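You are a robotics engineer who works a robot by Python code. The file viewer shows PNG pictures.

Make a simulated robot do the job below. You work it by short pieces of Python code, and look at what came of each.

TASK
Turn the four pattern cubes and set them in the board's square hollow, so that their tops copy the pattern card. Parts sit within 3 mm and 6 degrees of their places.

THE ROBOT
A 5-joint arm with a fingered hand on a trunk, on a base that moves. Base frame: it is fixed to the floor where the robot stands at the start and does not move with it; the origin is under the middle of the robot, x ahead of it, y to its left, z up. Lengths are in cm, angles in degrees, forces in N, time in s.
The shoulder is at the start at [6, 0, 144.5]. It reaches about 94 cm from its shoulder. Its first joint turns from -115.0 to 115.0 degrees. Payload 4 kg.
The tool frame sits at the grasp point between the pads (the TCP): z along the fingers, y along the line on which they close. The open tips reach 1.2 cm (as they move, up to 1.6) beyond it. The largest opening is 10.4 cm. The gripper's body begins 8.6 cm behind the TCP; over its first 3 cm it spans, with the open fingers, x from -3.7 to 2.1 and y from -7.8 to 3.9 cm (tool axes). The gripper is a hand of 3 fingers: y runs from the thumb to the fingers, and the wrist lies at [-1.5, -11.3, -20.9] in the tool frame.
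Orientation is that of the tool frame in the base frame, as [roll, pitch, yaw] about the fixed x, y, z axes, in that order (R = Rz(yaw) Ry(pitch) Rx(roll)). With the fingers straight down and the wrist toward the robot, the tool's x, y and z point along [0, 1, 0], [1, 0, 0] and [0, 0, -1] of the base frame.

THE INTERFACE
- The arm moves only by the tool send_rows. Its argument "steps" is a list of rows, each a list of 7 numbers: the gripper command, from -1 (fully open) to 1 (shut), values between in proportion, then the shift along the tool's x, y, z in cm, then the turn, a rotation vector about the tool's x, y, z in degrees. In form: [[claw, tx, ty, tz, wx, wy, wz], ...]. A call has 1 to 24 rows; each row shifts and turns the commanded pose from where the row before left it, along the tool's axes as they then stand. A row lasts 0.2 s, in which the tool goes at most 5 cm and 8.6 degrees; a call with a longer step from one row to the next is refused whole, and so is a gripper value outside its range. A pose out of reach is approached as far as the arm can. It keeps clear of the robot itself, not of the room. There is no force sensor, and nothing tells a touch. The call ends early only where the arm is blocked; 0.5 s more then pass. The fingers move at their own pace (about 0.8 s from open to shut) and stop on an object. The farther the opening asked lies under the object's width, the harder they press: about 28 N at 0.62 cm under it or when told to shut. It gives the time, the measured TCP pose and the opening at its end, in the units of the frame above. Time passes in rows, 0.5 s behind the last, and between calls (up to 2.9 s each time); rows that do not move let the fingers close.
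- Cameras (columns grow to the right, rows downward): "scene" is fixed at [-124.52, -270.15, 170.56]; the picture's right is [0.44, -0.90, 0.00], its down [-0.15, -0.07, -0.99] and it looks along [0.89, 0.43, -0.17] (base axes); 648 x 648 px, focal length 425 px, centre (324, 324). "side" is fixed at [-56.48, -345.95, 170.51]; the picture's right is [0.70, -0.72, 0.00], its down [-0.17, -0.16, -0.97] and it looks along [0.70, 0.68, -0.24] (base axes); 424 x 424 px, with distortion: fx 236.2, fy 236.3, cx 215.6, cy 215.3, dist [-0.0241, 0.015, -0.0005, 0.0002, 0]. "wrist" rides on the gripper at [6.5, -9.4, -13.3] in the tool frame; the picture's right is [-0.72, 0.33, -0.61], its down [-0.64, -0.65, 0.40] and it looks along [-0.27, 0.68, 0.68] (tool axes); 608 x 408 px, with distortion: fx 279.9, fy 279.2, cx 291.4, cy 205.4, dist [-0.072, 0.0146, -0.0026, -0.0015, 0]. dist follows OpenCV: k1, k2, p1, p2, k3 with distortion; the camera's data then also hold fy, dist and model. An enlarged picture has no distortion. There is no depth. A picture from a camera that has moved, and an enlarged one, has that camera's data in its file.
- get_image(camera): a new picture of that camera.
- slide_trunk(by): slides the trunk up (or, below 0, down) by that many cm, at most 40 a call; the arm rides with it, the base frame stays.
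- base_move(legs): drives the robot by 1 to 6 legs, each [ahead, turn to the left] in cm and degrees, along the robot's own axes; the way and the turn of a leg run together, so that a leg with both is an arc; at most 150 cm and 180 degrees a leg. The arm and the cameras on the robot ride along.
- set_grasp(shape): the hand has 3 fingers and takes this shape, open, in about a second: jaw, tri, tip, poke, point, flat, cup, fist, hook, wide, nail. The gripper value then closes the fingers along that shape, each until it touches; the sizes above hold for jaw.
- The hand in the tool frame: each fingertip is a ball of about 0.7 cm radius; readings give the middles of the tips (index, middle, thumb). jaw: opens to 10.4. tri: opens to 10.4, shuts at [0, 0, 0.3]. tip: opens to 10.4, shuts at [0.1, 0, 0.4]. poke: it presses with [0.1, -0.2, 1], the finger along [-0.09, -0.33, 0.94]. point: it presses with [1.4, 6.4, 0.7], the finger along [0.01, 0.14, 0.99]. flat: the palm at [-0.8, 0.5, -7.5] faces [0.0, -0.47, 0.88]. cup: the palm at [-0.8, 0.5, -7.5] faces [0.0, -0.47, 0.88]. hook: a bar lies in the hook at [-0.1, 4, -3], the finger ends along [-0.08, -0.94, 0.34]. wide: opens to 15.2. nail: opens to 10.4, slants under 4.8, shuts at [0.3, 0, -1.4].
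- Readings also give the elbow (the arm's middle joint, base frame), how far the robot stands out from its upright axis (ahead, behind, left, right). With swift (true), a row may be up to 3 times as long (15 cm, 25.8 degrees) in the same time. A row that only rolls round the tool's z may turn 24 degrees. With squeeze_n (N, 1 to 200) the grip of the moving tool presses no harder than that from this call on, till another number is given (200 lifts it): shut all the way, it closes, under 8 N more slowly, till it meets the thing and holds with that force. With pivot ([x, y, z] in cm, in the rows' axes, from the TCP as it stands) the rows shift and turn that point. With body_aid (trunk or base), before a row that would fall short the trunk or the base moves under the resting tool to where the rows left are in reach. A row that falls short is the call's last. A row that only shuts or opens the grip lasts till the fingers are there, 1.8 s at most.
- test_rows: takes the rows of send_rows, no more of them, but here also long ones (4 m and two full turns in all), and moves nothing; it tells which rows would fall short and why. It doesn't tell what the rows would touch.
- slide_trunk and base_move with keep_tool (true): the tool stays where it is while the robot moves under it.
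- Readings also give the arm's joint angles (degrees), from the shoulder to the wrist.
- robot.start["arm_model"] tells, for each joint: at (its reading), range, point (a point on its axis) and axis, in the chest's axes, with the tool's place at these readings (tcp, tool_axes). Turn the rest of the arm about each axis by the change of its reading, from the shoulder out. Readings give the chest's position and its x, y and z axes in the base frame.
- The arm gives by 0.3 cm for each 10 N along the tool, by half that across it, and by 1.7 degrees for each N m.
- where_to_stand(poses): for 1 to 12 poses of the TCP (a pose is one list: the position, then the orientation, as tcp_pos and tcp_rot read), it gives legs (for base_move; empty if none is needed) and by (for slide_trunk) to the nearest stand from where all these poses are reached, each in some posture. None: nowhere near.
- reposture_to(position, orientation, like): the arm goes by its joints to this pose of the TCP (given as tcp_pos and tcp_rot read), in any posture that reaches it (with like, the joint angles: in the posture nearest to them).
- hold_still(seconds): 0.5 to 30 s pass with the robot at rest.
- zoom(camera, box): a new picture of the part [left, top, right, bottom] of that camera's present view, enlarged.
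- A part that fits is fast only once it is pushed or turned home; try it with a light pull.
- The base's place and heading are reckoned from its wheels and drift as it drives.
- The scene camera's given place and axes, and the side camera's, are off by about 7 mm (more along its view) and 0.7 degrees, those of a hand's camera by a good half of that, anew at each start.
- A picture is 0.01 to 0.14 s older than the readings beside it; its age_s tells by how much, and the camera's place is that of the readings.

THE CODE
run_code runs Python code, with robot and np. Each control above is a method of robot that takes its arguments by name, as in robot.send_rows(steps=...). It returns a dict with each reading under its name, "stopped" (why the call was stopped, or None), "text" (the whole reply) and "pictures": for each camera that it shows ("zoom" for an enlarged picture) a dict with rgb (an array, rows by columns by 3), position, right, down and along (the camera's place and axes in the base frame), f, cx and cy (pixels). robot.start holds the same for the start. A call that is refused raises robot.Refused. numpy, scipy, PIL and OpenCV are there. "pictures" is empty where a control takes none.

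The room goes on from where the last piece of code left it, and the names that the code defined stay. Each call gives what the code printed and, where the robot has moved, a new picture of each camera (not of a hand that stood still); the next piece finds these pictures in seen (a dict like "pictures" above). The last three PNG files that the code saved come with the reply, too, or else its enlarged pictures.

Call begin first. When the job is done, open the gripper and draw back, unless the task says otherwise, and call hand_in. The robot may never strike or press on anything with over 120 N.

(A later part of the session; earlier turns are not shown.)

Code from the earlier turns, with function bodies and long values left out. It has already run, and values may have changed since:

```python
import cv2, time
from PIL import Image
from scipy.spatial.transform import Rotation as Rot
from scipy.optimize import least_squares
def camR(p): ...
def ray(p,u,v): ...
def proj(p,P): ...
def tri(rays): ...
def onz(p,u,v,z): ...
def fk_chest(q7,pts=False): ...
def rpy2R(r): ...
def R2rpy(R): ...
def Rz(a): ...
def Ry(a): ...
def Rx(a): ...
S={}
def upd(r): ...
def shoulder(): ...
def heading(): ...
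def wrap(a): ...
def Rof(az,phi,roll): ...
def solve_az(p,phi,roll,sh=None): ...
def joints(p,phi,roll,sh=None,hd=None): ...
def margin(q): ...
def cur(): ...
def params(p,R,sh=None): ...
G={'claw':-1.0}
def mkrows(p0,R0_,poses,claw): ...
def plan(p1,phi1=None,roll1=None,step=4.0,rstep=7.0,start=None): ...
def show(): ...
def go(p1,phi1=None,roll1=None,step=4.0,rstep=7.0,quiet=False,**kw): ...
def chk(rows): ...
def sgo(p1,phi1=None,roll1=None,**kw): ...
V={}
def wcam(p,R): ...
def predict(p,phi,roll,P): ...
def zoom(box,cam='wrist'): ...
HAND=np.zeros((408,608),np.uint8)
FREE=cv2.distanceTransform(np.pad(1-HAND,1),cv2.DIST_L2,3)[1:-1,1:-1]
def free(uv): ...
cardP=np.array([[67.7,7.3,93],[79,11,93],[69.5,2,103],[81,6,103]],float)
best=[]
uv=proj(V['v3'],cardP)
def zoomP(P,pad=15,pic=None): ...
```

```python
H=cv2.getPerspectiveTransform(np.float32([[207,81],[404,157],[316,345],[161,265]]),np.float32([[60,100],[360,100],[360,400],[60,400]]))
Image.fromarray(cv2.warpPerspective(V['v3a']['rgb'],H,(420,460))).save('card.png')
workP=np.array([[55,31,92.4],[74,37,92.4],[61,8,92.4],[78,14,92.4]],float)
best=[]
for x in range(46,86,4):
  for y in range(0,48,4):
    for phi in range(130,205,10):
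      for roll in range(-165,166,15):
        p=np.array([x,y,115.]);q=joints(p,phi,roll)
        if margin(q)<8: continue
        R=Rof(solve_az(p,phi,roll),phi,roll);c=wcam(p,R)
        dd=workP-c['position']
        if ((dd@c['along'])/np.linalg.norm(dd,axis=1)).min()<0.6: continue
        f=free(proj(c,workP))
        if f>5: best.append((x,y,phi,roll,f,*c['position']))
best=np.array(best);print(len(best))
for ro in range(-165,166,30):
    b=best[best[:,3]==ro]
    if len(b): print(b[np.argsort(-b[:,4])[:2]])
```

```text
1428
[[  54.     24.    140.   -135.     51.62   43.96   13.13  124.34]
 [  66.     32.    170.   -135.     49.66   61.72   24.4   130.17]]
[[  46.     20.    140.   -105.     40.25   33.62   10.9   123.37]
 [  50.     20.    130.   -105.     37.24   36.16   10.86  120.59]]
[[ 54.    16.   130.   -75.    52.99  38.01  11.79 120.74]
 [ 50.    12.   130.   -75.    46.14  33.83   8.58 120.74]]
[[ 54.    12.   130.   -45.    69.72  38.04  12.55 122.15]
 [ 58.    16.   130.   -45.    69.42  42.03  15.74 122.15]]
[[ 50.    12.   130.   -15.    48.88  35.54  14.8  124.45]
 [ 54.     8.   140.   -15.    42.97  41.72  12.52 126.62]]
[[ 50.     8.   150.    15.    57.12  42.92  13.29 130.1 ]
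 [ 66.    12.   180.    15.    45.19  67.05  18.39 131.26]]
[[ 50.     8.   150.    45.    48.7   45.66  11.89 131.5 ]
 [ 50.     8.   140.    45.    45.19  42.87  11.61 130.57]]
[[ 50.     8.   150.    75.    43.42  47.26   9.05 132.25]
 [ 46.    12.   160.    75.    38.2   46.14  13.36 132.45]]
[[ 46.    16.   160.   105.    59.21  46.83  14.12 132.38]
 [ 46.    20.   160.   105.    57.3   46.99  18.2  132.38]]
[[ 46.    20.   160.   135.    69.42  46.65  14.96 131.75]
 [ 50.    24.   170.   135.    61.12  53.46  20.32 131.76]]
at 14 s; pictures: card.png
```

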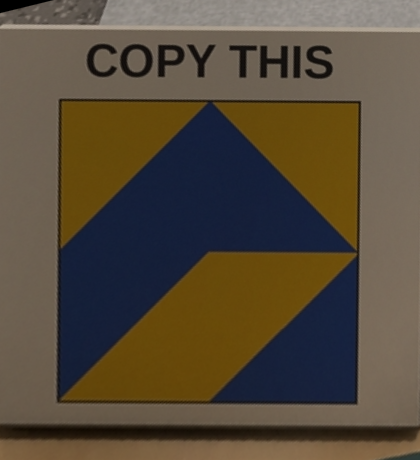

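```python
CAL=[]
def snap(P=None,pad=12,name=None):
    r=robot.get_image(camera='wrist');w=r['pictures']['wrist']
    z=zoomP(workP if P is None else P,pad)
    p,R=cur()
    return dict(full=w,zoom=z,p=p,R=R,q=list(S['joint angles']))
for (x,y,phi,roll) in [(50,24,170,135),(46,16,160,105),(50,8,150,45),(66,12,180,15),(54,12,130,-45),(54,16,130,-75),(66,32,170,-135),(74,30,185,-100)]:
    try:
        sgo([x,y,115],phi,roll,rstep=8)
    except Exception as e:
        print('skip',e);continue
    CAL.append(snap())
def sheet(ims,cols,name):
    h=max(i.shape[0] for i in ims);w=max(i.shape[1] for i in ims);rows=(len(ims)+cols-1)//cols
    o=np.zeros((h*rows,w*cols,3),np.uint8)
    for k,i in enumerate(ims): o[k//cols*h:k//cols*h+i.shape[0],k%cols*w:k%cols*w+i.shape[1]]=i
    Image.fromarray(o).save(name)
sheet([c['zoom']['rgb'] for c in CAL[:4]],2,'s1.png');sheet([c['zoom']['rgb'] for c in CAL[4:]],2,'s2.png')
```

```text
t 16.2 tcp [ 50.12  24.1  114.97] rpy [-135.9, -7.1, -18.4] az,phi,roll,oop [ 27.02 169.97 134.98  -0.04] w 10.34 q [-26.9, 39.7, 0.0, 115.9, 0.0, 14.3, 134.9] chest [-0.03, 0.03, 144.48] hd 0.00 stopped None
t 17.8 tcp [ 45.85  15.81 114.75] rpy [-137.6, -19.1, 1.7] az,phi,roll,oop [ 17.57 160.18 104.97   0.08] w 10.34 q [-17.6, 34.7, 0.0, 134.7, 0.0, -9.2, 104.8] chest [-0.02, 0.02, 144.48] hd 0.00 stopped None
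t 19.6 tcp [ 50.13   7.94 115.28] rpy [-165.4, -20.7, 55.0] az,phi,roll,oop [  5.68 149.87  44.81  -0.03] w 10.34 q [-5.7, 35.2, 0.0, 132.0, 0.0, -17.2, 44.8] chest [-0.01, 0.02, 144.48] hd 0.00 stopped None
t 21.7 tcp [ 66.14  12.1  114.96] rpy [-142.8, 0.0, 84.2] az,phi,roll,oop [  9.14 180.19  14.94   0.05] w 10.34 q [-9.2, 66.2, 0.0, 57.1, 0.0, 56.8, 15.0] chest [-0.03, 0.02, 144.48] hd 0.00 stopped None
t 24.4 tcp [ 53.8   12.11 114.91] rpy [176.5, 32.7, 138.1] az,phi,roll,oop [ 15.89 129.78 -44.6   -0.08] w 10.34 q [-15.8, 41.6, 0.0, 131.0, 0.0, -42.8, -44.6] chest [0.0, 0.02, 144.48] hd 0.00 stopped None
t 26.5 tcp [ 54.02  15.95 114.99] rpy [-160.0, 47.8, 179.5] az,phi,roll,oop [ 21.73 129.97 -75.28   0.15] w 10.34 q [-21.8, 43.2, 0.0, 129.8, 0.0, -43.1, -75.2] chest [-0.02, 0.02, 144.48] hd 0.00 stopped None
t 29.3 tcp [ 66.02  31.98 115.02] rpy [-136.0, 7.0, -103.5] az,phi,roll,oop [  31.04  170.11 -135.03    0.04] w 10.34 q [-31.0, 63.2, 0.0, 64.0, 0.0, 42.9, -135.1] chest [-0.06, -0.01, 144.48] hd 0.00 stopped None
skip would fall short: row 4, 5, 6 (row 4: the arm is stretched; short by 1.4 cm and 7.0 degrees; no clear posture reaches the last pose from here; with body_aid the robot looks for a place from which the rows are in reach)
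at 29 s; pictures: scene, wrist, side, s1.png, s2.png
```

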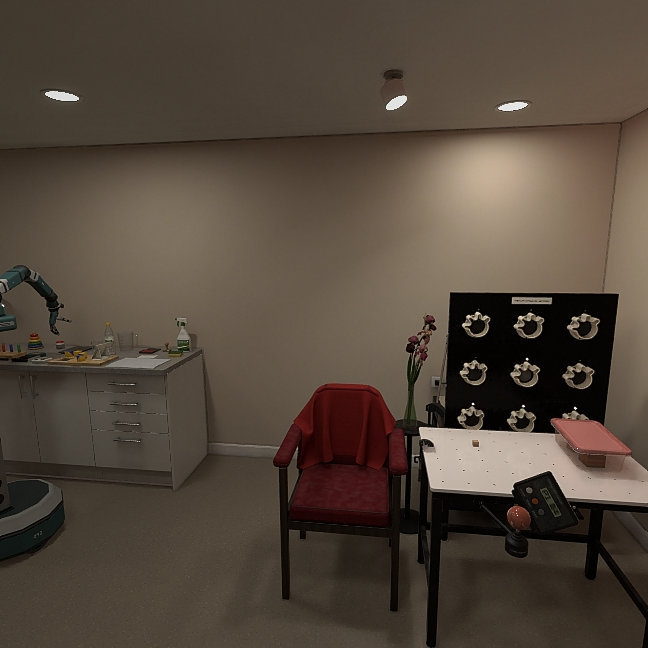

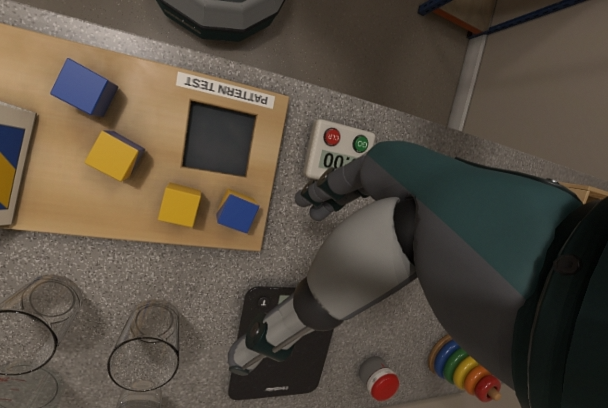

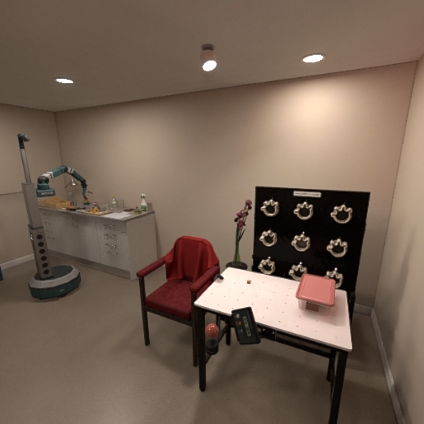

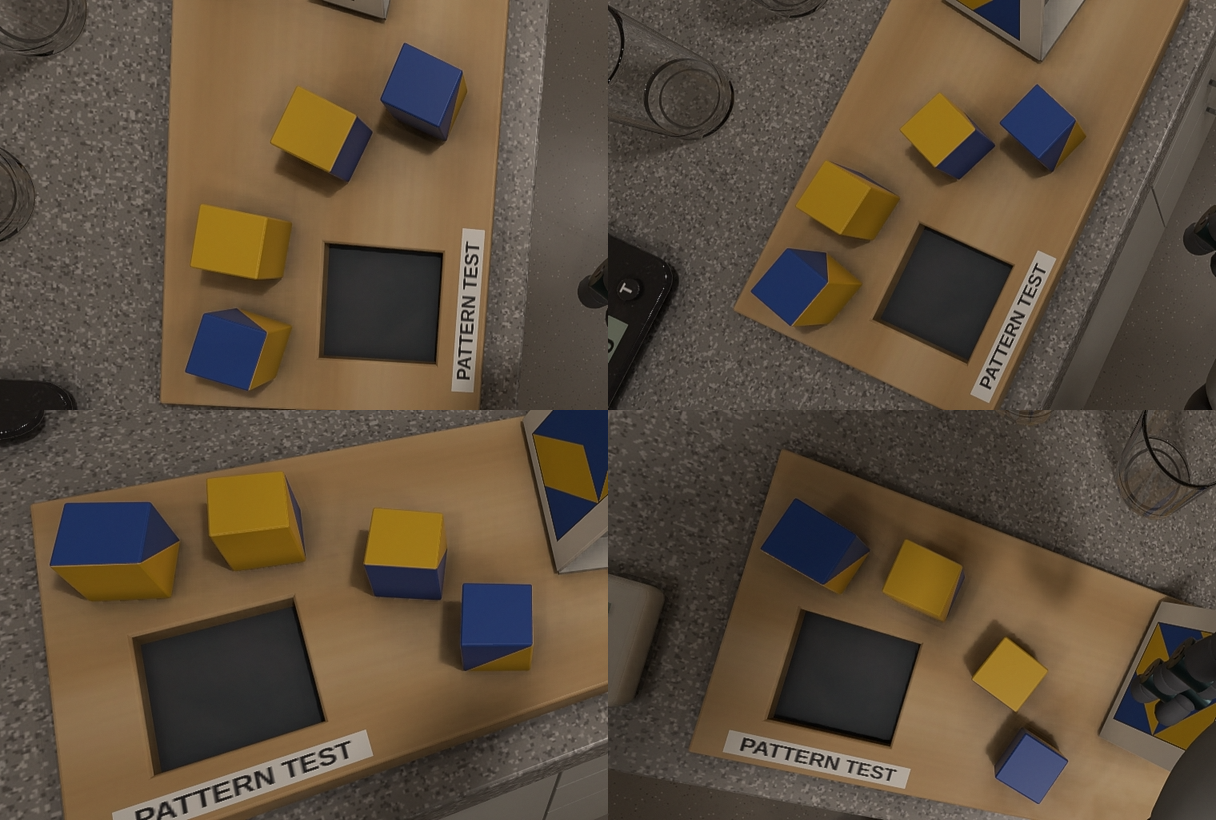

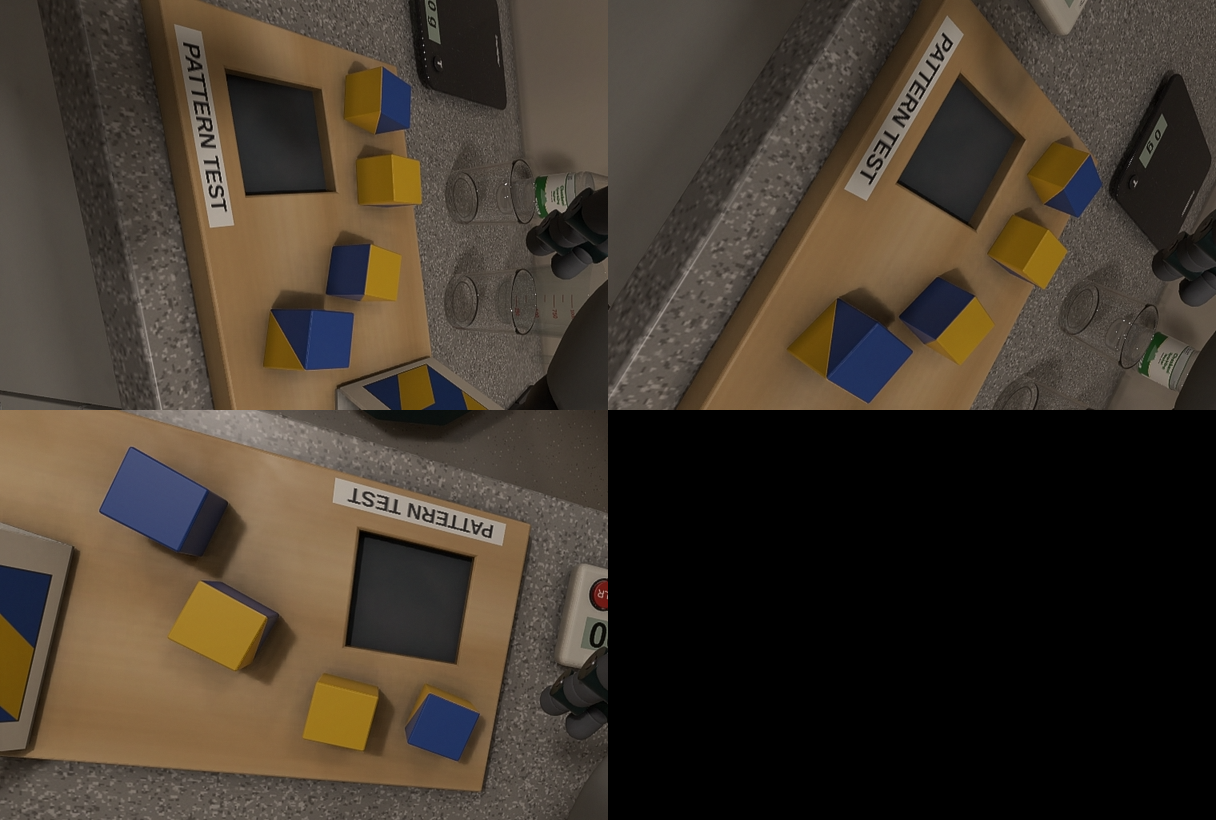

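```python
obs={
0:dict(hBR=(324,240),hFR=(445,251),hFL=(437,365),hBL=(319,357),lBR=(462,229),lFR=(485,230),lFL=(474,392),lBL=(452,391),bBL=(161,403),
   c1a=(205,312),c1b=(267,332),c1c=(250,391),c1d=(185,371),c2a=(201,204),c2b=(267,215),c2c=(258,279),c2d=(191,268),c3a=(299,86),c3b=(359,115),c3c=(331,174),c3d=(271,145),c4a=(404,43),c4b=(463,69),c4c=(440,125),c4d=(380,98)),
1:dict(hBR=(920,222),hFR=(1014,266),hFL=(968,363),hBL=(873,318),lBR=(1038,250),lFR=(1056,259),lFL=(989,403),lBL=(970,394),bBL=(734,309)),
2:dict(hBL=(131,637),hBR=(295,597),hFR=(327,721),hFL=(154,776),lBR=(366,730),lFR=(374,755),bBL=(32,505),
   c1d=(65,503),c1a=(151,502),c1b=(143,564),c1c=(51,566),c2d=(207,478),c2a=(286,472),c2b=(292,528),c2c=(210,535),c3d=(372,508),c3a=(444,513),c3b=(440,568),c3c=(364,565),c4d=(463,584),c4a=(532,585),c4b=(532,646),c4c=(460,646)),
3:dict(hBL=(802,609),hBR=(923,643),hFR=(892,746),hFL=(766,718),lBL=(730,730),lBR=(910,768),lFR=(906,788),lFL=(723,752),bBL=(782,449),bFL=(690,751)),
4:dict(hFL=(224,67),hBL=(322,88),hBR=(336,192),hFR=(244,195),lFL=(174,25),lBL=(200,31),lBR=(234,226),lFR=(209,227)),
5:dict(hFL=(960,73),hBL=(1025,139),hBR=(975,230),hFR=(897,183),lFL=(948,16),lBL=(963,32),lBR=(864,200),lFR=(844,189)),
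6:dict(hFR=(358,527),hFL=(476,556),hBL=(458,664),hBR=(343,646),lFR=(335,478),lFL=(506,524),lBL=(503,545),lBR=(332,503),bFL=(530,524),bBL=(482,791),
   c4b=(132,446),c4c=(209,487),c4d=(179,553),c4a=(99,510),c3b=(202,580),c3c=(268,615),c3d=(237,670),c3a=(168,636))}
names=sorted({n for o in obs.values() for n in o})
OB=[(k,n,np.array([u%608+.5,v%410+.5])) for k,o in obs.items() for n,(u,v) in o.items()]
def pin(c,pos,M,P):
    q=(np.atleast_2d(P)-pos)@M;return np.c_[c['f']*q[:,0]/q[:,2]+c['cx'],c['f']*q[:,1]/q[:,2]+c['cy']]
def campose(v,he,dv=np.zeros(6)):
    c=v['zoom'];M=camR(c);U,_,Vt=np.linalg.svd(M);M=U@Vt
    pos=c['position']+M@he[:3];M=M@Rot.from_rotvec(he[3:],degrees=True).as_matrix()
    D=Rot.from_rotvec(dv[3:],degrees=True).as_matrix()
    return v['p']+D@(pos-v['p'])+dv[:3],D@M
X0=np.array([tri([ray(CAL[k]['zoom'],*uv) for k,m,uv in OB if m==n])[0] for n in names])
nv=len(CAL)
def res(x):
    he=x[:6];dv=x[6:6+6*nv].reshape(-1,6);X=x[6+6*nv:].reshape(-1,3)
    cp=[campose(CAL[k],he,dv[k]) for k in range(nv)]
    r=[(pin(CAL[k]['zoom'],*cp[k],X[names.index(n)])[0]-uv)/0.7 for k,n,uv in OB]
    return np.r_[np.ravel(r),he[:3]/0.4,he[3:]/0.4,dv[:,:3].ravel()/0.05,dv[:,3:].ravel()/0.1]
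so=least_squares(res,np.r_[np.zeros(6+6*nv),X0.ravel()],loss='soft_l1')
he=so.x[:6];print(he,so.x[6:6+6*nv].reshape(-1,6),np.sqrt(np.mean(so.fun**2)))
XP=dict(zip(names,so.x[6+6*nv:].reshape(-1,3)))
for n in names: print(n,XP[n])
```

```text
[ 0.   -0.14 -0.07  0.16 -0.45  0.92] [[ 0.    0.   -0.03 -0.    0.01 -0.07]
 [ 0.   -0.03  0.02 -0.01 -0.02  0.03]
 [ 0.02  0.08 -0.    0.07 -0.01  0.01]
 [ 0.   -0.02 -0.01 -0.03 -0.03  0.04]
 [-0.01 -0.    0.01  0.    0.04 -0.01]
 [ 0.   -0.02  0.   -0.02 -0.03 -0.02]
 [-0.01  0.02  0.    0.03  0.03 -0.  ]] 0.9259317232423822
bBL [72.37 38.39 92.82]
bFL [51.7  31.56 93.31]
c1a [69.8  30.1  97.15]
c1b [66.3  30.12 96.44]
c1c [65.78 33.82 97.04]
c1d [69.71 34.1  97.  ]
c2a [72.6  23.98 96.49]
c2b [68.77 23.2  96.45]
c2c [67.66 26.94 97.22]
c2d [71.6  27.8  96.97]
c3a [69.61 14.96 96.9 ]
c3b [65.88 15.12 96.56]
c3c [65.98 19.14 97.02]
c3d [69.82 18.95 97.05]
c4a [64.72  9.91 97.03]
c4b [60.88 10.   96.91]
c4c [60.85 13.87 97.19]
c4d [64.94 13.75 96.76]
hBL [63.68 31.58 92.86]
hBR [66.25 23.7  92.72]
hFL [55.81 29.08 92.94]
hFR [58.3  21.17 92.95]
lBL [54.05 30.51 93.03]
lBR [57.71 19.1  92.93]
lFL [52.57 29.97 93.16]
lFR [56.2  18.61 93.  ]
at 29 s; pictures: none, as the robot has not moved
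```

```python
from scipy.ndimage import map_coordinates, gaussian_filter
SG=np.array([[i,j,k] for i in(-1,1) for j in(-1,1) for k in(-1,1)],float)
CE=[(a,b) for a in range(8) for b in range(a+1,8) if np.abs(SG[a]-SG[b]).sum()==2]
def box_hit(o,P,c,R,h):
    # does the segment o->P pass through the box
    a=(o-c)@R;d=(P-c)@R-a
    with np.errstate(divide='ignore',invalid='ignore'):
        t1=(-h-a)/d;t2=(h-a)/d
    lo=np.minimum(t1,t2).max(1);hi=np.maximum(t1,t2).min(1)
    return (lo<hi)&(lo<1)&(hi>0)
def cube_edges(c,R,s):
    Pp=c+SG@R.T*s/2;return [(Pp[a],Pp[b]) for a,b in CE]
def rect_edges(B,x0,x1,y0,y1,z=0):
    M=Rz(B[3]);Pp=[np.array(B[:3])+M@np.array([x,y,z]) for x,y in[(x0,y0),(x1,y0),(x1,y1),(x0,y1)]]
    return [(Pp[i],Pp[(i+1)%4]) for i in range(4)]
def prep(v):
    if 'lab' not in v:
        im=v['zoom']['rgb'].astype(float)
        v['lab']=np.stack([gaussian_filter(im[...,i],0.7) for i in range(3)],-1)
    return v['lab']
def find_edges(v,pos,M,edges,boxes,rng,n=14,own=None,thr=3.0,mask=None):
    im=prep(v);c=v['zoom'];out=[];h,w=im.shape[:2]
    ts=np.linspace(0.12,0.88,n);offs=np.arange(-rng,rng+0.01,0.25)
    for ei,(A,B) in enumerate(edges):
        P=A+np.outer(ts,B-A)
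        if ((P-pos)@M[:,2]).min()<1: continue
        ok=np.ones(n,bool)
        for bi,(bc,bR,bs) in enumerate(boxes):
            ok&=~box_hit(pos,P,bc,bR,bs/2-0.04 if (own is not None and own[ei]==bi) else bs/2+0.25)
        uv=pin(c,pos,M,P);d=uv[-1]-uv[0];L=np.linalg.norm(d)
        if L<8: continue
        d/=L;nr=np.array([-d[1],d[0]])
        ok&=(uv[:,0]>rng+3)&(uv[:,0]<w-rng-3)&(uv[:,1]>rng+3)&(uv[:,1]<h-rng-3)
        fu=proj(v['full'],P).astype(int);fu[:,0]=fu[:,0].clip(0,607);fu[:,1]=fu[:,1].clip(0,407)
        mk=HAND if mask is None else mask
        ok&=mk[fu[:,1],fu[:,0]]==0
        for j in np.where(ok)[0]:
            g=0
            for al in(-1.5,0,1.5):
                q=uv[j]+al*d+np.outer(offs,nr)-0.5
                f=lambda s:np.stack([map_coordinates(im[...,i],[q[:,1]+s*nr[1],q[:,0]+s*nr[0]],order=1) for i in range(3)],1)
                g=g+(f(.6)-f(-.6))/3.6
            gm=np.linalg.norm(g,axis=1);k=np.argmax(gm*(1-0.35*(offs/rng)**2))
            if gm[k]<thr or k==0 or k==len(offs)-1: continue
            lo,hi=max(0,k-4),min(len(offs),k+5);ww=np.maximum(gm[lo:hi]-0.6*gm[k],0)
            out.append((ei,*(uv[j]+nr*(ww@offs[lo:hi]/ww.sum()))))
    return np.array(out).reshape(-1,3)
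def edge_res(v,pos,M,edges,ob):
    if len(ob)==0: return np.zeros(0)
    E=np.array(edges);a=pin(v['zoom'],pos,M,E[:,0]);b=pin(v['zoom'],pos,M,E[:,1]);i=ob[:,0].astype(int)
    d=b[i]-a[i];d/=np.linalg.norm(d,axis=1)[:,None];e=ob[:,1:]-a[i]
    return d[:,0]*e[:,1]-d[:,1]*e[:,0]
def overlay(v,pos,M,edges,ob=None,sc=2):
    im=cv2.resize(v['zoom']['rgb'],None,fx=sc,fy=sc,interpolation=cv2.INTER_CUBIC);im=np.clip(im*1.3,0,255).astype(np.uint8)
    for A,B in edges:
        uv=(pin(v['zoom'],pos,M,np.array([A,B]))*sc-0.5)*16
        if np.abs(uv).max()<1e6: cv2.line(im,tuple(map(int,uv[0])),tuple(map(int,uv[1])),(0,255,0),1,cv2.LINE_AA,4)
    if ob is not None:
        for _,u,w in ob: cv2.circle(im,(int(u*sc),int(w*sc)),1,(255,0,0),-1)
    return im
# params: board(4) hollow(1) label(4) cube size(1) cube z offset(1) cubes(12)
hc=np.mean([XP[n] for n in('hBL','hBR','hFL','hFR')],0)
m0=[hc[0],hc[1],92.93,17.6, 8.3, -7.0,-5.4,-5.9,6.1, 4.0,0.0]
for k,yw in zip('1234',(2,13,-1,0)):
    cc=np.mean([XP['c'+k+a] for a in 'abcd'],0);m0+=[cc[0],cc[1],yw]
m0=np.array(m0)
print([(Rz(-17.6)@(XP[n]-hc)) for n in('lBL','lBR','lFL','lFR','bBL','bFL')])
def model(m):
    B=m[:4];E=rect_edges(B,-m[4]/2,m[4]/2,-m[4]/2,m[4]/2)+rect_edges(B,*m[5:9],0.02);own=[-1]*8;boxes=[]
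    for k in range(4):
        x,y,yw=m[11+3*k:14+3*k];c=np.array([x,y,B[2]+m[9]/2+m[10]]);boxes.append((c,Rz(yw),m[9]))
        E+=cube_edges(c,Rz(yw),m[9]);own+=[k]*12
    return E,boxes,own
x=np.r_[he,np.zeros(6*nv),m0]
for rng in (6,4,2.5,2):
    E,boxes,own=model(x[6+6*nv:])
    OBS=[find_edges(CAL[k],*campose(CAL[k],x[:6],x[6+6*k:12+6*k]),E,boxes,rng,own=own) for k in range(nv)]
    def res(x):
        dv=x[6:6+6*nv].reshape(-1,6);E,_,_=model(x[6+6*nv:])
        r=[edge_res(CAL[k],*campose(CAL[k],x[:6],dv[k]),E,OBS[k])/1.0 for k in range(nv)]
        return np.r_[np.concatenate(r),x[:3]/0.4,x[3:6]/0.4,dv[:,:3].ravel()/0.04,dv[:,3:].ravel()/0.08,x[6+6*nv+10]/0.01]
    so=least_squares(res,x,loss='cauchy',f_scale=0.7);x=so.x
    print(rng,len(so.fun),np.median(np.abs(so.fun)),x[:6],x[6+6*nv:])
print(x[6:6+6*nv].reshape(-1,6))
E,boxes,own=model(x[6+6*nv:])
for k in (0,2,4): Image.fromarray(overlay(CAL[k],*campose(CAL[k],x[:6],x[6+6*k:12+6*k]),E,OBS[k])).save('o%d.png'%k)
```

```text
[array([-5.39,  6.04,  0.16]), array([-5.35, -5.94,  0.06]), array([-6.96,  5.98,  0.29]), array([-6.93, -5.96,  0.14]), array([14.46,  8.01, -0.05]), array([-7.31,  7.75,  0.44])]
6 4067 0.28583697939412644 [-0.1  -0.05  0.04  0.55 -0.19  0.46] [60.99 26.3  93.01 18.2   8.17 -6.89 -5.61 -5.93  6.01  3.88  0.13 67.81 32.03  2.85 70.04 25.52 11.65 67.94 17.09 -3.23 63.02 11.88 -0.76]
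4 4072 0.2710702249481973 [-0.12 -0.1   0.11  0.59 -0.27  0.46] [61.03 26.23 92.95 18.23  8.16 -6.88 -5.61 -5.92  6.    3.87  0.13 67.84 31.96  2.82 70.07 25.46 11.61 67.98 17.03 -3.29 63.07 11.83 -0.83]
2.5 4072 0.24689662371388837 [-0.1  -0.1   0.07  0.58 -0.28  0.51] [61.04 26.24 92.95 18.17  8.18 -6.9  -5.62 -5.93  6.01  3.88  0.13 67.86 31.97  2.75 70.1  25.45 11.38 67.99 17.02 -3.36 63.07 11.81 -0.89]
2 4084 0.24538292808682627 [-0.1  -0.1   0.09  0.56 -0.3   0.56] [61.04 26.24 92.96 18.12  8.17 -6.89 -5.61 -5.93  6.    3.87  0.13 67.86 31.96  2.7  70.09 25.44 11.27 67.98 17.02 -3.41 63.06 11.83 -0.94]
[[ 0.    0.   -0.03 -0.01 -0.06 -0.04]
 [ 0.    0.    0.16 -0.15  0.    0.02]
 [-0.01  0.05  0.01  0.08 -0.    0.01]
 [ 0.01 -0.16 -0.1   0.02 -0.    0.14]
 [-0.11 -0.21  0.05  0.01 -0.28 -0.04]
 [ 0.01 -0.22  0.    0.03 -0.37 -0.01]
 [-0.   -0.   -0.01  0.03 -0.23  0.12]]
at 29 s; pictures: o0.png, o2.png, o4.png
```

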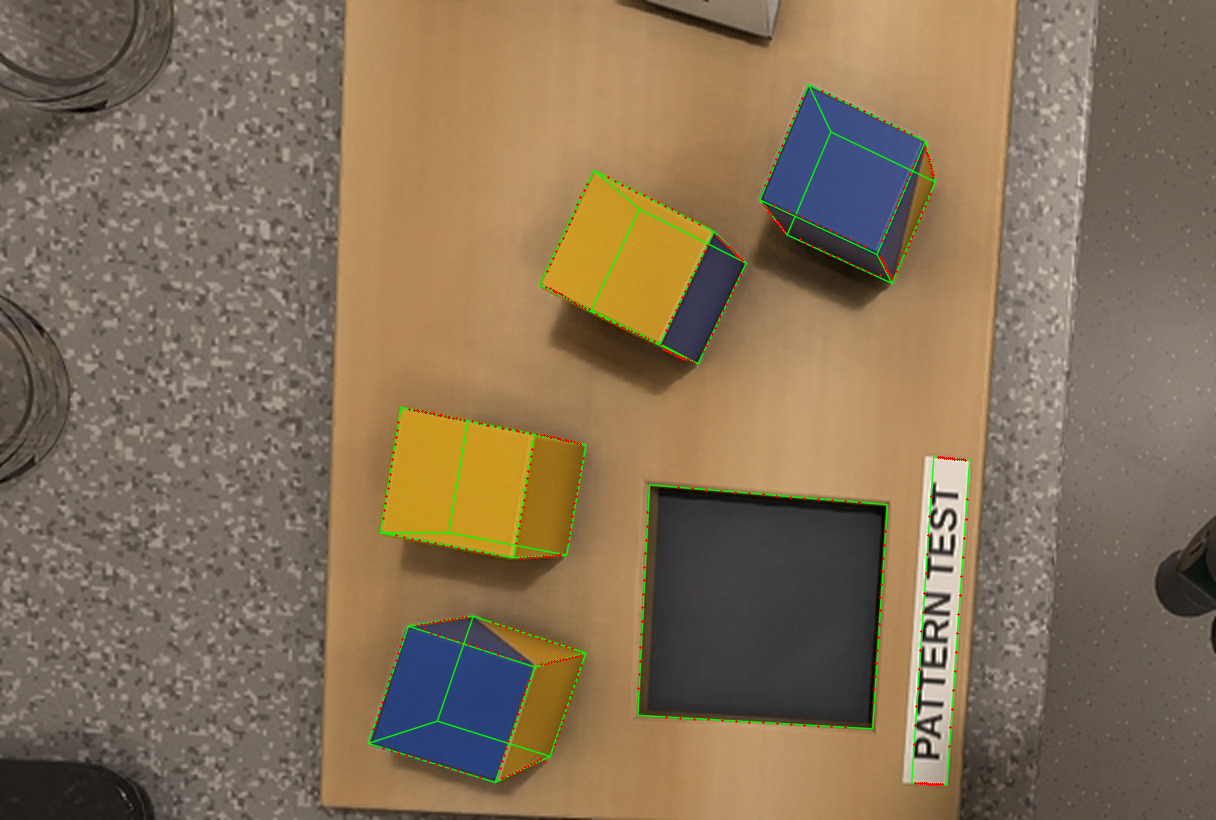

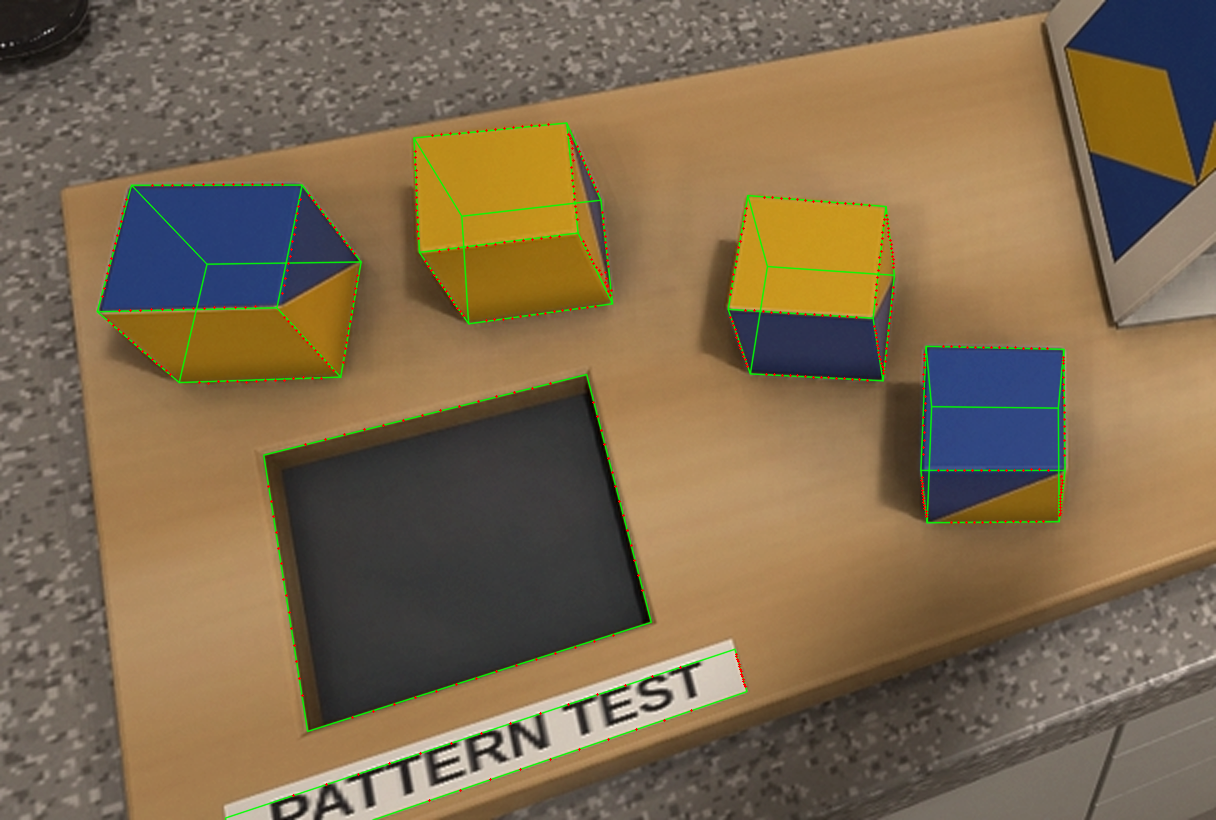

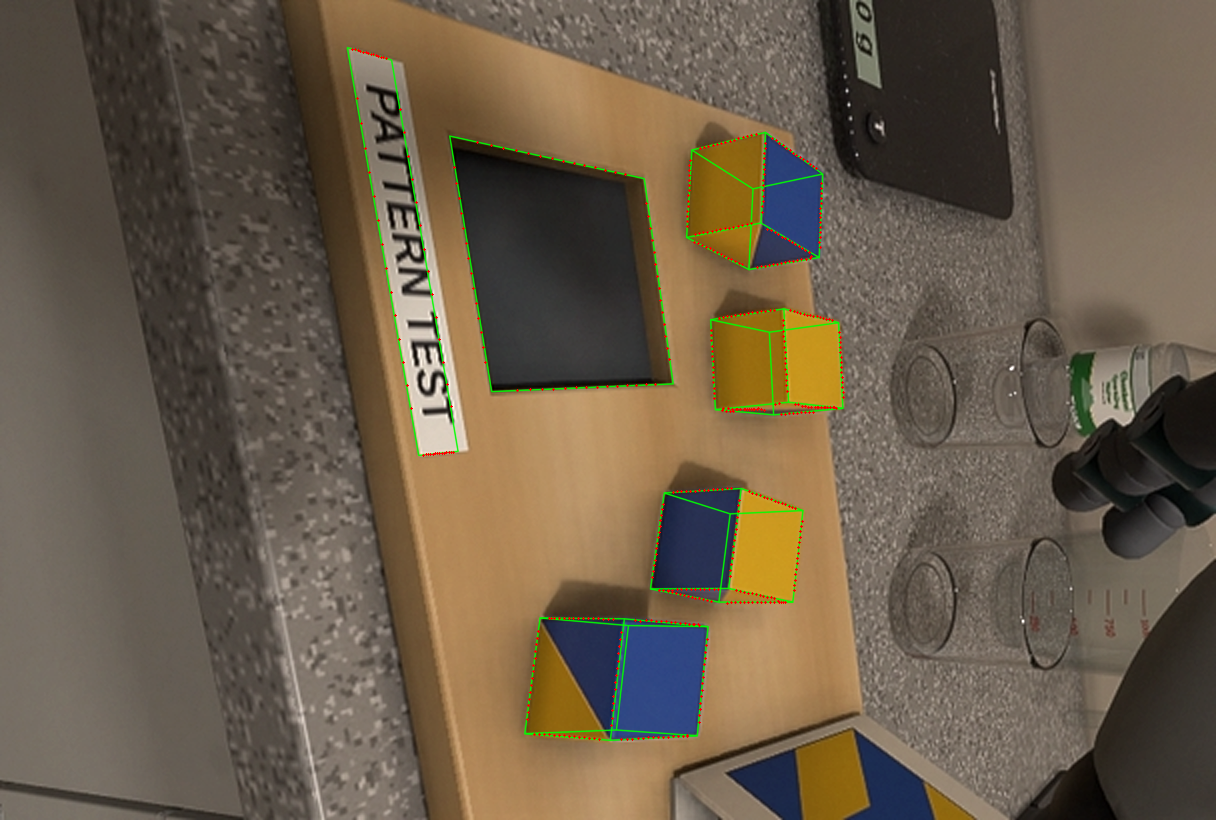

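```python
def rob(r,s=0.6): return np.sign(r)*s*np.sqrt(np.log1p((r/s)**2))
x[6+6*nv+6]=-5.33;x[6+6*nv+10]=0.05
for rng in (2.5,2,2,2):
    E,boxes,own=model(x[6+6*nv:])
    OBS=[find_edges(CAL[k],*campose(CAL[k],x[:6],x[6+6*k:12+6*k]),E,boxes,rng,own=own) for k in range(nv)]
    def res(x):
        dv=x[6:6+6*nv].reshape(-1,6);E,_,_=model(x[6+6*nv:])
        r=[rob(edge_res(CAL[k],*campose(CAL[k],x[:6],dv[k]),E,OBS[k]))/1.0 for k in range(nv)]
        return np.r_[np.concatenate(r),x[:3]/0.4,x[3:6]/0.4,dv[:,:3].ravel()/0.03,dv[:,3:].ravel()/0.06,(x[6+6*nv+10]-0.04)/0.03]
    so=least_squares(res,x);x=so.x
    print(rng,len(so.fun),np.median(np.abs(so.fun)),x[:6],x[6+6*nv:])
print(x[6:6+6*nv].reshape(-1,6))
HE=x[:6].copy();M0=x[6+6*nv:].copy()
B=M0[:4].copy()
hol=np.array([e[0] for e in rect_edges(B,-4.2,4.2,-4.2,4.2)])
sgo([56,20,112],150,-30)
v=snap(hol,8);CAL.append(v)
```

```text
2.5 4073 0.2419800249098391 [-0.17 -0.08  0.07  0.35 -0.24  0.77] [61.01 26.34 92.97 17.78  8.16 -6.88 -5.28 -5.93  6.    3.88  0.06 67.89 32.04  2.41 70.08 25.5  10.96 67.92 17.08 -3.7  62.97 11.91 -1.34]
2 4090 0.2352561505715996 [-0.16 -0.08  0.06  0.34 -0.24  0.78] [61.01 26.34 92.96 17.76  8.17 -6.88 -5.29 -5.93  6.    3.88  0.06 67.89 32.04  2.36 70.08 25.5  10.93 67.92 17.08 -3.72 62.97 11.91 -1.35]
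2 4087 0.23516554745674373 [-0.16 -0.08  0.06  0.34 -0.24  0.79] [61.01 26.34 92.96 17.76  8.17 -6.88 -5.29 -5.93  6.    3.88  0.06 67.9  32.04  2.35 70.08 25.5  10.91 67.92 17.08 -3.71 62.97 11.91 -1.37]
2 4089 0.2345078490152593 [-0.16 -0.08  0.06  0.34 -0.24  0.79] [61.01 26.34 92.96 17.76  8.17 -6.88 -5.29 -5.93  6.    3.88  0.06 67.9  32.04  2.35 70.08 25.5  10.91 67.92 17.08 -3.71 62.97 11.91 -1.36]
[[ 0.   -0.   -0.03 -0.   -0.01 -0.06]
 [ 0.   -0.02  0.05 -0.03 -0.07  0.  ]
 [ 0.01  0.08  0.01  0.13 -0.02 -0.01]
 [ 0.02 -0.03 -0.04 -0.06 -0.03  0.03]
 [-0.03 -0.03  0.04  0.01 -0.01 -0.01]
 [ 0.02 -0.02  0.   -0.04 -0.05 -0.03]
 [-0.02  0.03 -0.03  0.06  0.01  0.06]]
t 33.3 tcp [ 55.98  20.08 112.01] rpy [-169.8, 14.6, 138.8] az,phi,roll,oop [ 22.37 149.74 -29.94  -0.05] w 10.34 q [-22.3, 46.8, 0.0, 108.9, 0.0, -5.9, -29.9] chest [-0.03, 0.03, 144.48] hd 0.00 stopped None
at 33 s; pictures: scene, wrist, side, 073_zoom.png
```

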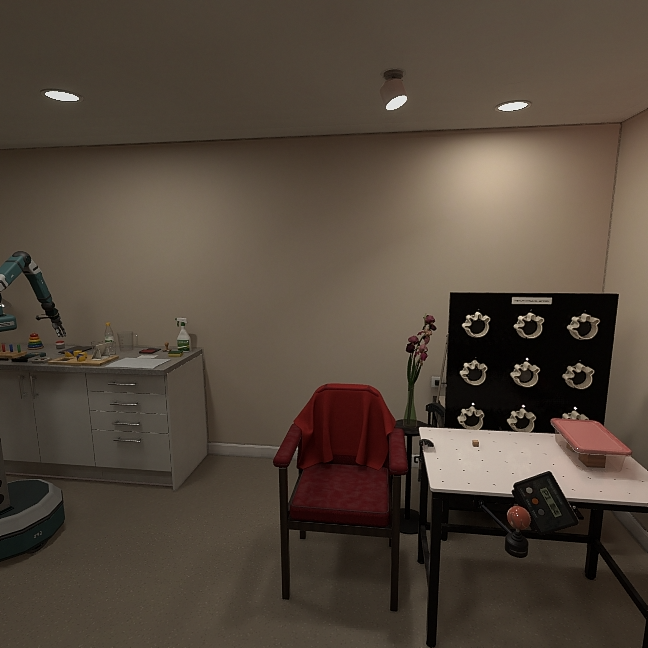

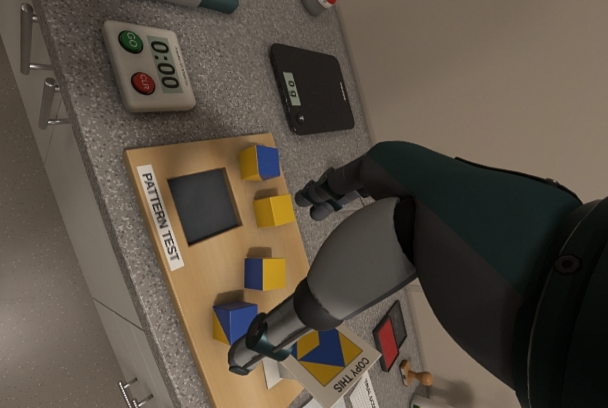

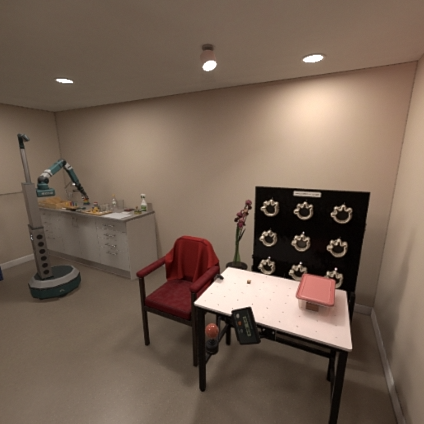

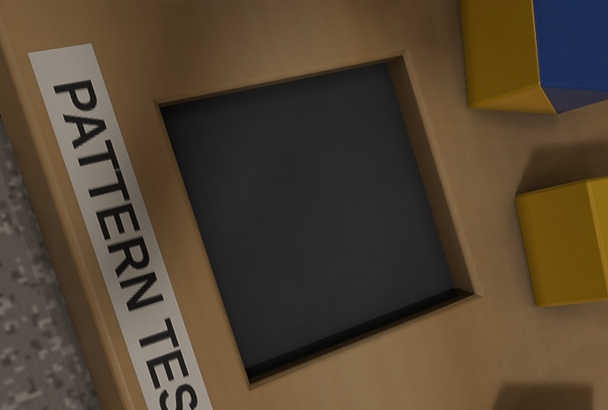

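```python
def toB(P,B_=None):
    B_=B if B_ is None else B_;return (np.array(P)-B_[:3])@Rz(B_[3])
def toW(P,B_=None):
    B_=B if B_ is None else B_;return np.array(P)@Rz(B_[3]).T+B_[:3]
def cal(p):
    c=dict(p);M=camR(p);c['position']=p['position']+M@HE[:3];M=M@Rot.from_rotvec(HE[3:],degrees=True).as_matrix();c['right'],c['down'],c['along']=M.T;return c
z=cal(v['zoom'])
for uv in [(157,101),(405,51),(481,296),(250,389)]: print('rim',toB(onz(z,uv[0]+.5,uv[1]+.5,B[2])))
for uv in [(388.5,63),(456,288)]:
    print([toB(onz(z,uv[0]+.5,uv[1]+.5,B[2]-d)) for d in (0.8,1.0,1.2,1.4)])
a,b,c=cal(V['v1a']),cal(V['v2a']),cal(V['v3a'])
print('card BR',toB(tri([ray(a,389,290),ray(b,423,357),ray(c,346,375)])[0]))
print('card BL',toB(tri([ray(a,459,156),ray(b,488,264),ray(c,129,262)])[0]))
print('card TR',toB(tri([ray(a,499,277),ray(b,524,390),ray(c,481,119)])[0]))
print('card TL',toB(tri([ray(a,564,123),ray(c,185,13)])[0]))
f2,f3,f6,f7=cal(V['v2']),cal(V['v3']),cal(CAL[6]['full']),cal(v['full'])
print('glass1 top',toB(tri([ray(f2,256,52),ray(f3,214,143),ray(f6,143,365)])[0]))
print('glass2 top',toB(tri([ray(f2,311,113),ray(f3,272,76),ray(f6,15,342)])[0]))
print('bottle top',toB(tri([ray(f3,98,63),ray(cal(V['v0']),436,84)])[0]))
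print('board',[toB(onz(f2,*uv,B[2])) for uv in[(131,76),(27,194)]],[toB(onz(cal(V['v1']),*uv,B[2])) for uv in[(240,113),(217,232)]])
print('timer',[toB(onz(f7,*uv,93.3)) for uv in[(125,112),(195,108),(103,22)]])
print('counter edge',[toB(onz(f7,*uv,91.2)) for uv in[(60,50),(100,170),(150,300)]])
print('handle',toB(tri([ray(f7,47,80),ray(cal(V['v0']),108,188)])[0]))
for k in range(4): print('cube',k+1,toB([*M0[11+3*k:13+3*k],B[2]]),M0[13+3*k]-B[3])
print('robot',toB([0,0,0]),heading()-B[3])
```

```text
rim [-4.15  4.19  0.  ]
rim [4.1  4.22 0.  ]
rim [ 4.15 -4.16  0.  ]
rim [-4.2  -4.15  0.  ]
[array([ 3.9 ,  4.03, -0.8 ]), array([ 4.04,  4.05, -1.  ]), array([ 4.17,  4.07, -1.2 ]), array([ 4.31,  4.1 , -1.4 ])]
[array([ 3.84, -3.71, -0.8 ]), array([ 3.98, -3.74, -1.  ]), array([ 4.11, -3.77, -1.2 ]), array([ 4.25, -3.79, -1.4 ])]
card BR [  1.04 -19.71  -0.07]
card BL [ 14.06 -21.77  -0.05]
card TR [  0.15 -25.89  10.12]
card TL [ 13.02 -27.74  10.44]
glass1 top [26.12 -5.29  8.25]
glass2 top [ 23.65 -17.81   7.64]
bottle top [46.45 -7.12 17.1 ]
board [array([14.36,  8.03,  0.  ]), array([-7.32,  7.81,  0.  ])] [array([ 14.17, -31.72,   0.  ]), array([ -7.24, -31.83,   0.  ])]
timer [array([-6.48, 11.84,  0.34]), array([ 1.91, 12.04,  0.34]), array([-5.96, 21.62,  0.34])]
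counter edge [array([-10.13,  19.26,  -1.76]), array([-9.97,  6.62, -1.76]), array([-9.56, -8.24, -1.76])]
handle [-10.82  19.15  -8.31]
cube 1 [8.3  3.33 0.  ] -15.401976496197978
cube 2 [ 8.38 -3.57  0.  ] -6.840569624060386
cube 3 [  3.76 -10.92   0.  ] -21.46926407888134
cube 4 [ -2.53 -14.34   0.  ] -19.117581549074718
robot [-66.13  -6.48 -92.96] -17.75501428962117
at 33 s; pictures: none, as the robot has not moved
```

```python
def claw_for(w): return float(np.clip(1-w/5.2,-1,1))
def grip(w,n=2,**kw):
    G['claw']=claw_for(w)
    r=upd(robot.send_rows(steps=[[G['claw'],0,0,0,0,0,0]]*n,**kw))
    print('grip',w,'->',S['gripper_width'],S['fingertips'],S['stopped']);return r
sgo([50,18,116],160,50)
for w in (7,5.5,4.5,3.9,5.5): grip(w)
def zscene(P,half,cam='scene'):
    uv=proj(robot.start['pictures'][cam],P)[0]
    return zoom([max(0,uv[0]-half),uv[1]-half,max(0,uv[0]-half)+2*half,uv[1]+half],cam)
p,R=cur();zs=zscene(p+R@np.array([0,-4,-10]),28)
ims=[zs['rgb']]
sgo([50,18,116],180,-30)
p,R=cur();zs2=zscene(p+R@np.array([0,-4,-10]),28)
zs3=zoom([0,120,150,310],'side')
```

```text
t 36.2 tcp [ 49.88  17.81 115.96] rpy [-156.1, -15.1, 59.5] az,phi,roll,oop [ 17.65 160.11  49.9    0.02] w 10.34 q [-17.6, 36.3, 0.0, 120.8, 0.0, 2.9, 49.8] chest [-0.04, 0.0, 144.48] hd 0.00 stopped None
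grip 7 -> 7.01 [[0.6, 4.3, 0.37], [-1.09, 4.18, 0.42], [0.02, -4.18, 0.3]] None
grip 5.5 -> 5.37 [[0.63, 3.35, 0.47], [-1.12, 3.39, 0.35], [0.1, -3.42, 0.3]] None
grip 4.5 -> 4.49 [[0.58, 2.95, 0.39], [-1.08, 2.95, 0.21], [0.01, -3.05, 0.31]] None
grip 3.9 -> 3.74 [[0.57, 2.67, 0.4], [-1.17, 2.59, 0.36], [0.04, -2.76, 0.31]] None
grip 5.5 -> 5.44 [[0.54, 3.44, 0.37], [-1.13, 3.59, 0.38], [0.03, -3.59, 0.27]] None
t 44.7 tcp [ 50.07  17.97 116.04] rpy [-143.2, 0.2, 142.5] az,phi,roll,oop [ 22.83 179.73 -29.68  -0.07] w 5.44 q [-22.7, 45.8, 0.0, 96.9, 0.0, 37.1, -29.8] chest [0.07, -0.02, 144.51] hd 0.00 stopped None
at 45 s; pictures: scene, wrist, side, 082_zoom.png, 085_zoom.png, 086_zoom.png
```

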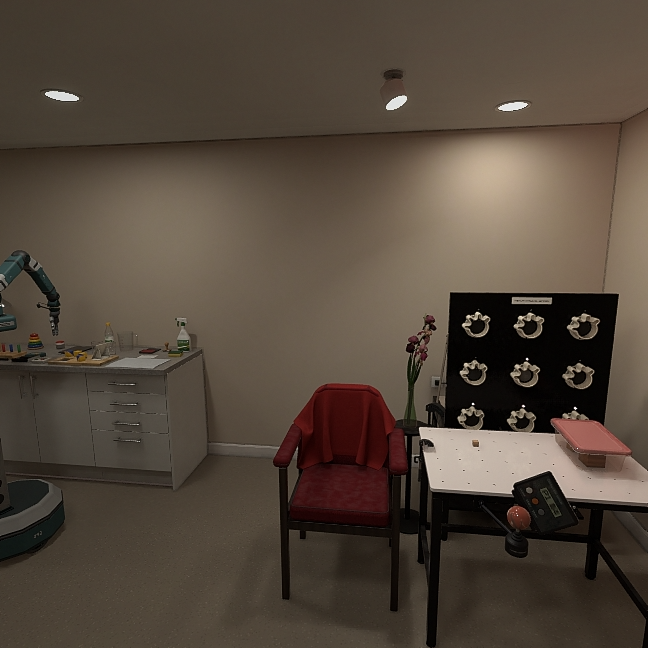

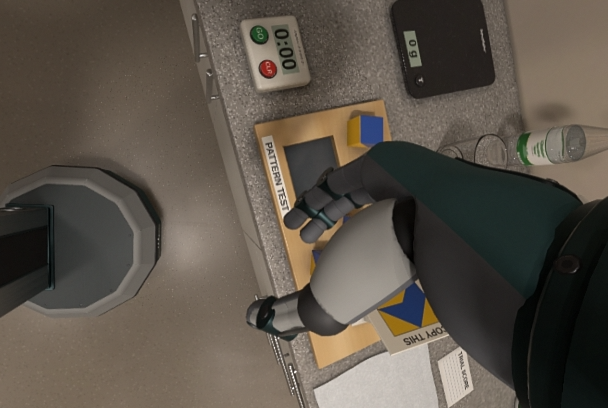

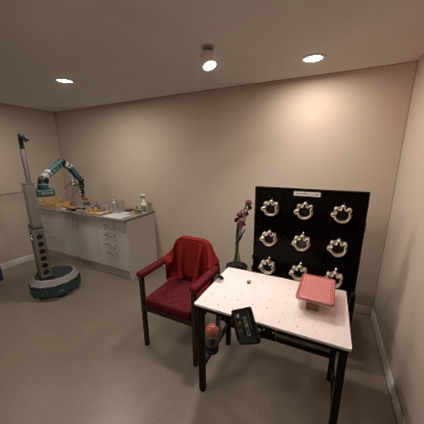

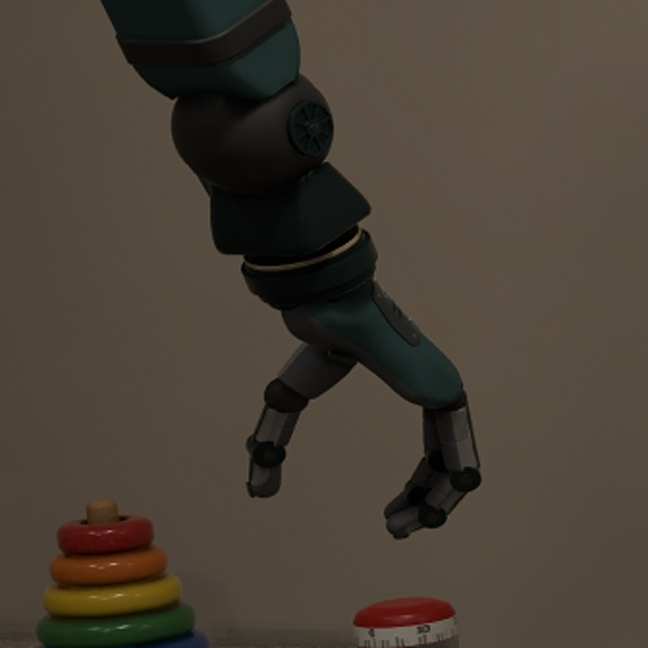

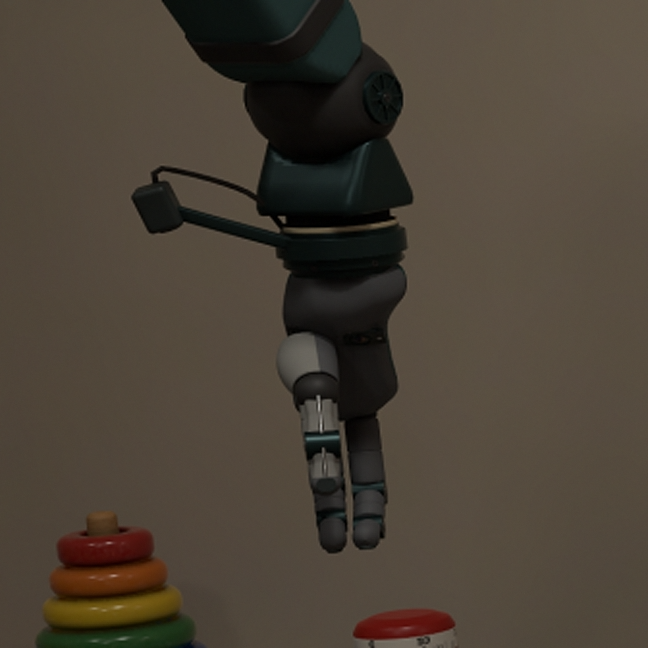

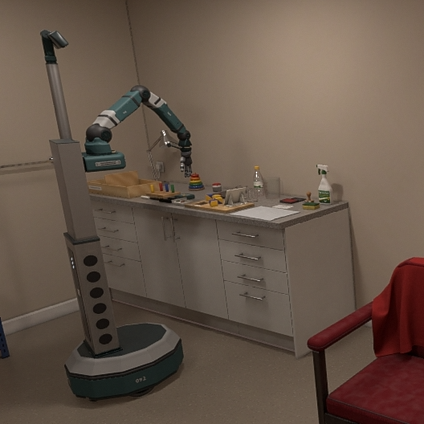

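```python
p1=np.array([49.88,17.81,115.96]);R1=rpy2R([-156.1,-15.1,59.5])
sh_=np.mean([proj(zs,p1+R1@np.array([0.03,-3.59,0.27]))[0]-[263,484],proj(zs,p1+R1@np.array([-1.13,3.59,0.38]))[0]-[400,524]],0)
def tp(uv,x):
    o,d=ray(zs,*(np.array(uv)+sh_));o=R1.T@(o-p1);d=R1.T@d;return o+d*(x-o[0])/d[0]
for n,uv,x_ in [('ttip',(263,484),0),('mtip',(400,524),-1.1),('mDIP',(433,515),-1.3),('mPIP',(466,479),-1.5),('mMCP',(450,400),-1.8),('tIP',(268,455),0),('tMCP',(286,394),0),('tCMC',(330,345),0),('ring',(310,270),-1.5),('wrist',(250,130),-1.5),('palm',(385,370),-1)]:
    print(n,tp(uv,x_))
print(np.linalg.norm(p1-zs['position'])/zs['f'])
```

```text
ttip [ 0.   -3.56  0.36]
mtip [-1.1   3.55  0.32]
mDIP [-1.3  4.9 -0.8]
mPIP [-1.5   5.67 -3.57]
mMCP [-1.8   3.13 -8.22]
tIP [ 0.   -3.92 -1.46]
tMCP [ 0.   -4.35 -5.37]
tCMC [ 0.   -3.31 -8.95]
ring [ -1.5   -6.04 -13.61]
wrist [ -1.5  -11.52 -20.7 ]
palm [-1.   -0.42 -8.7 ]
0.06937198459963063
at 45 s; pictures: none, as the robot has not moved
```

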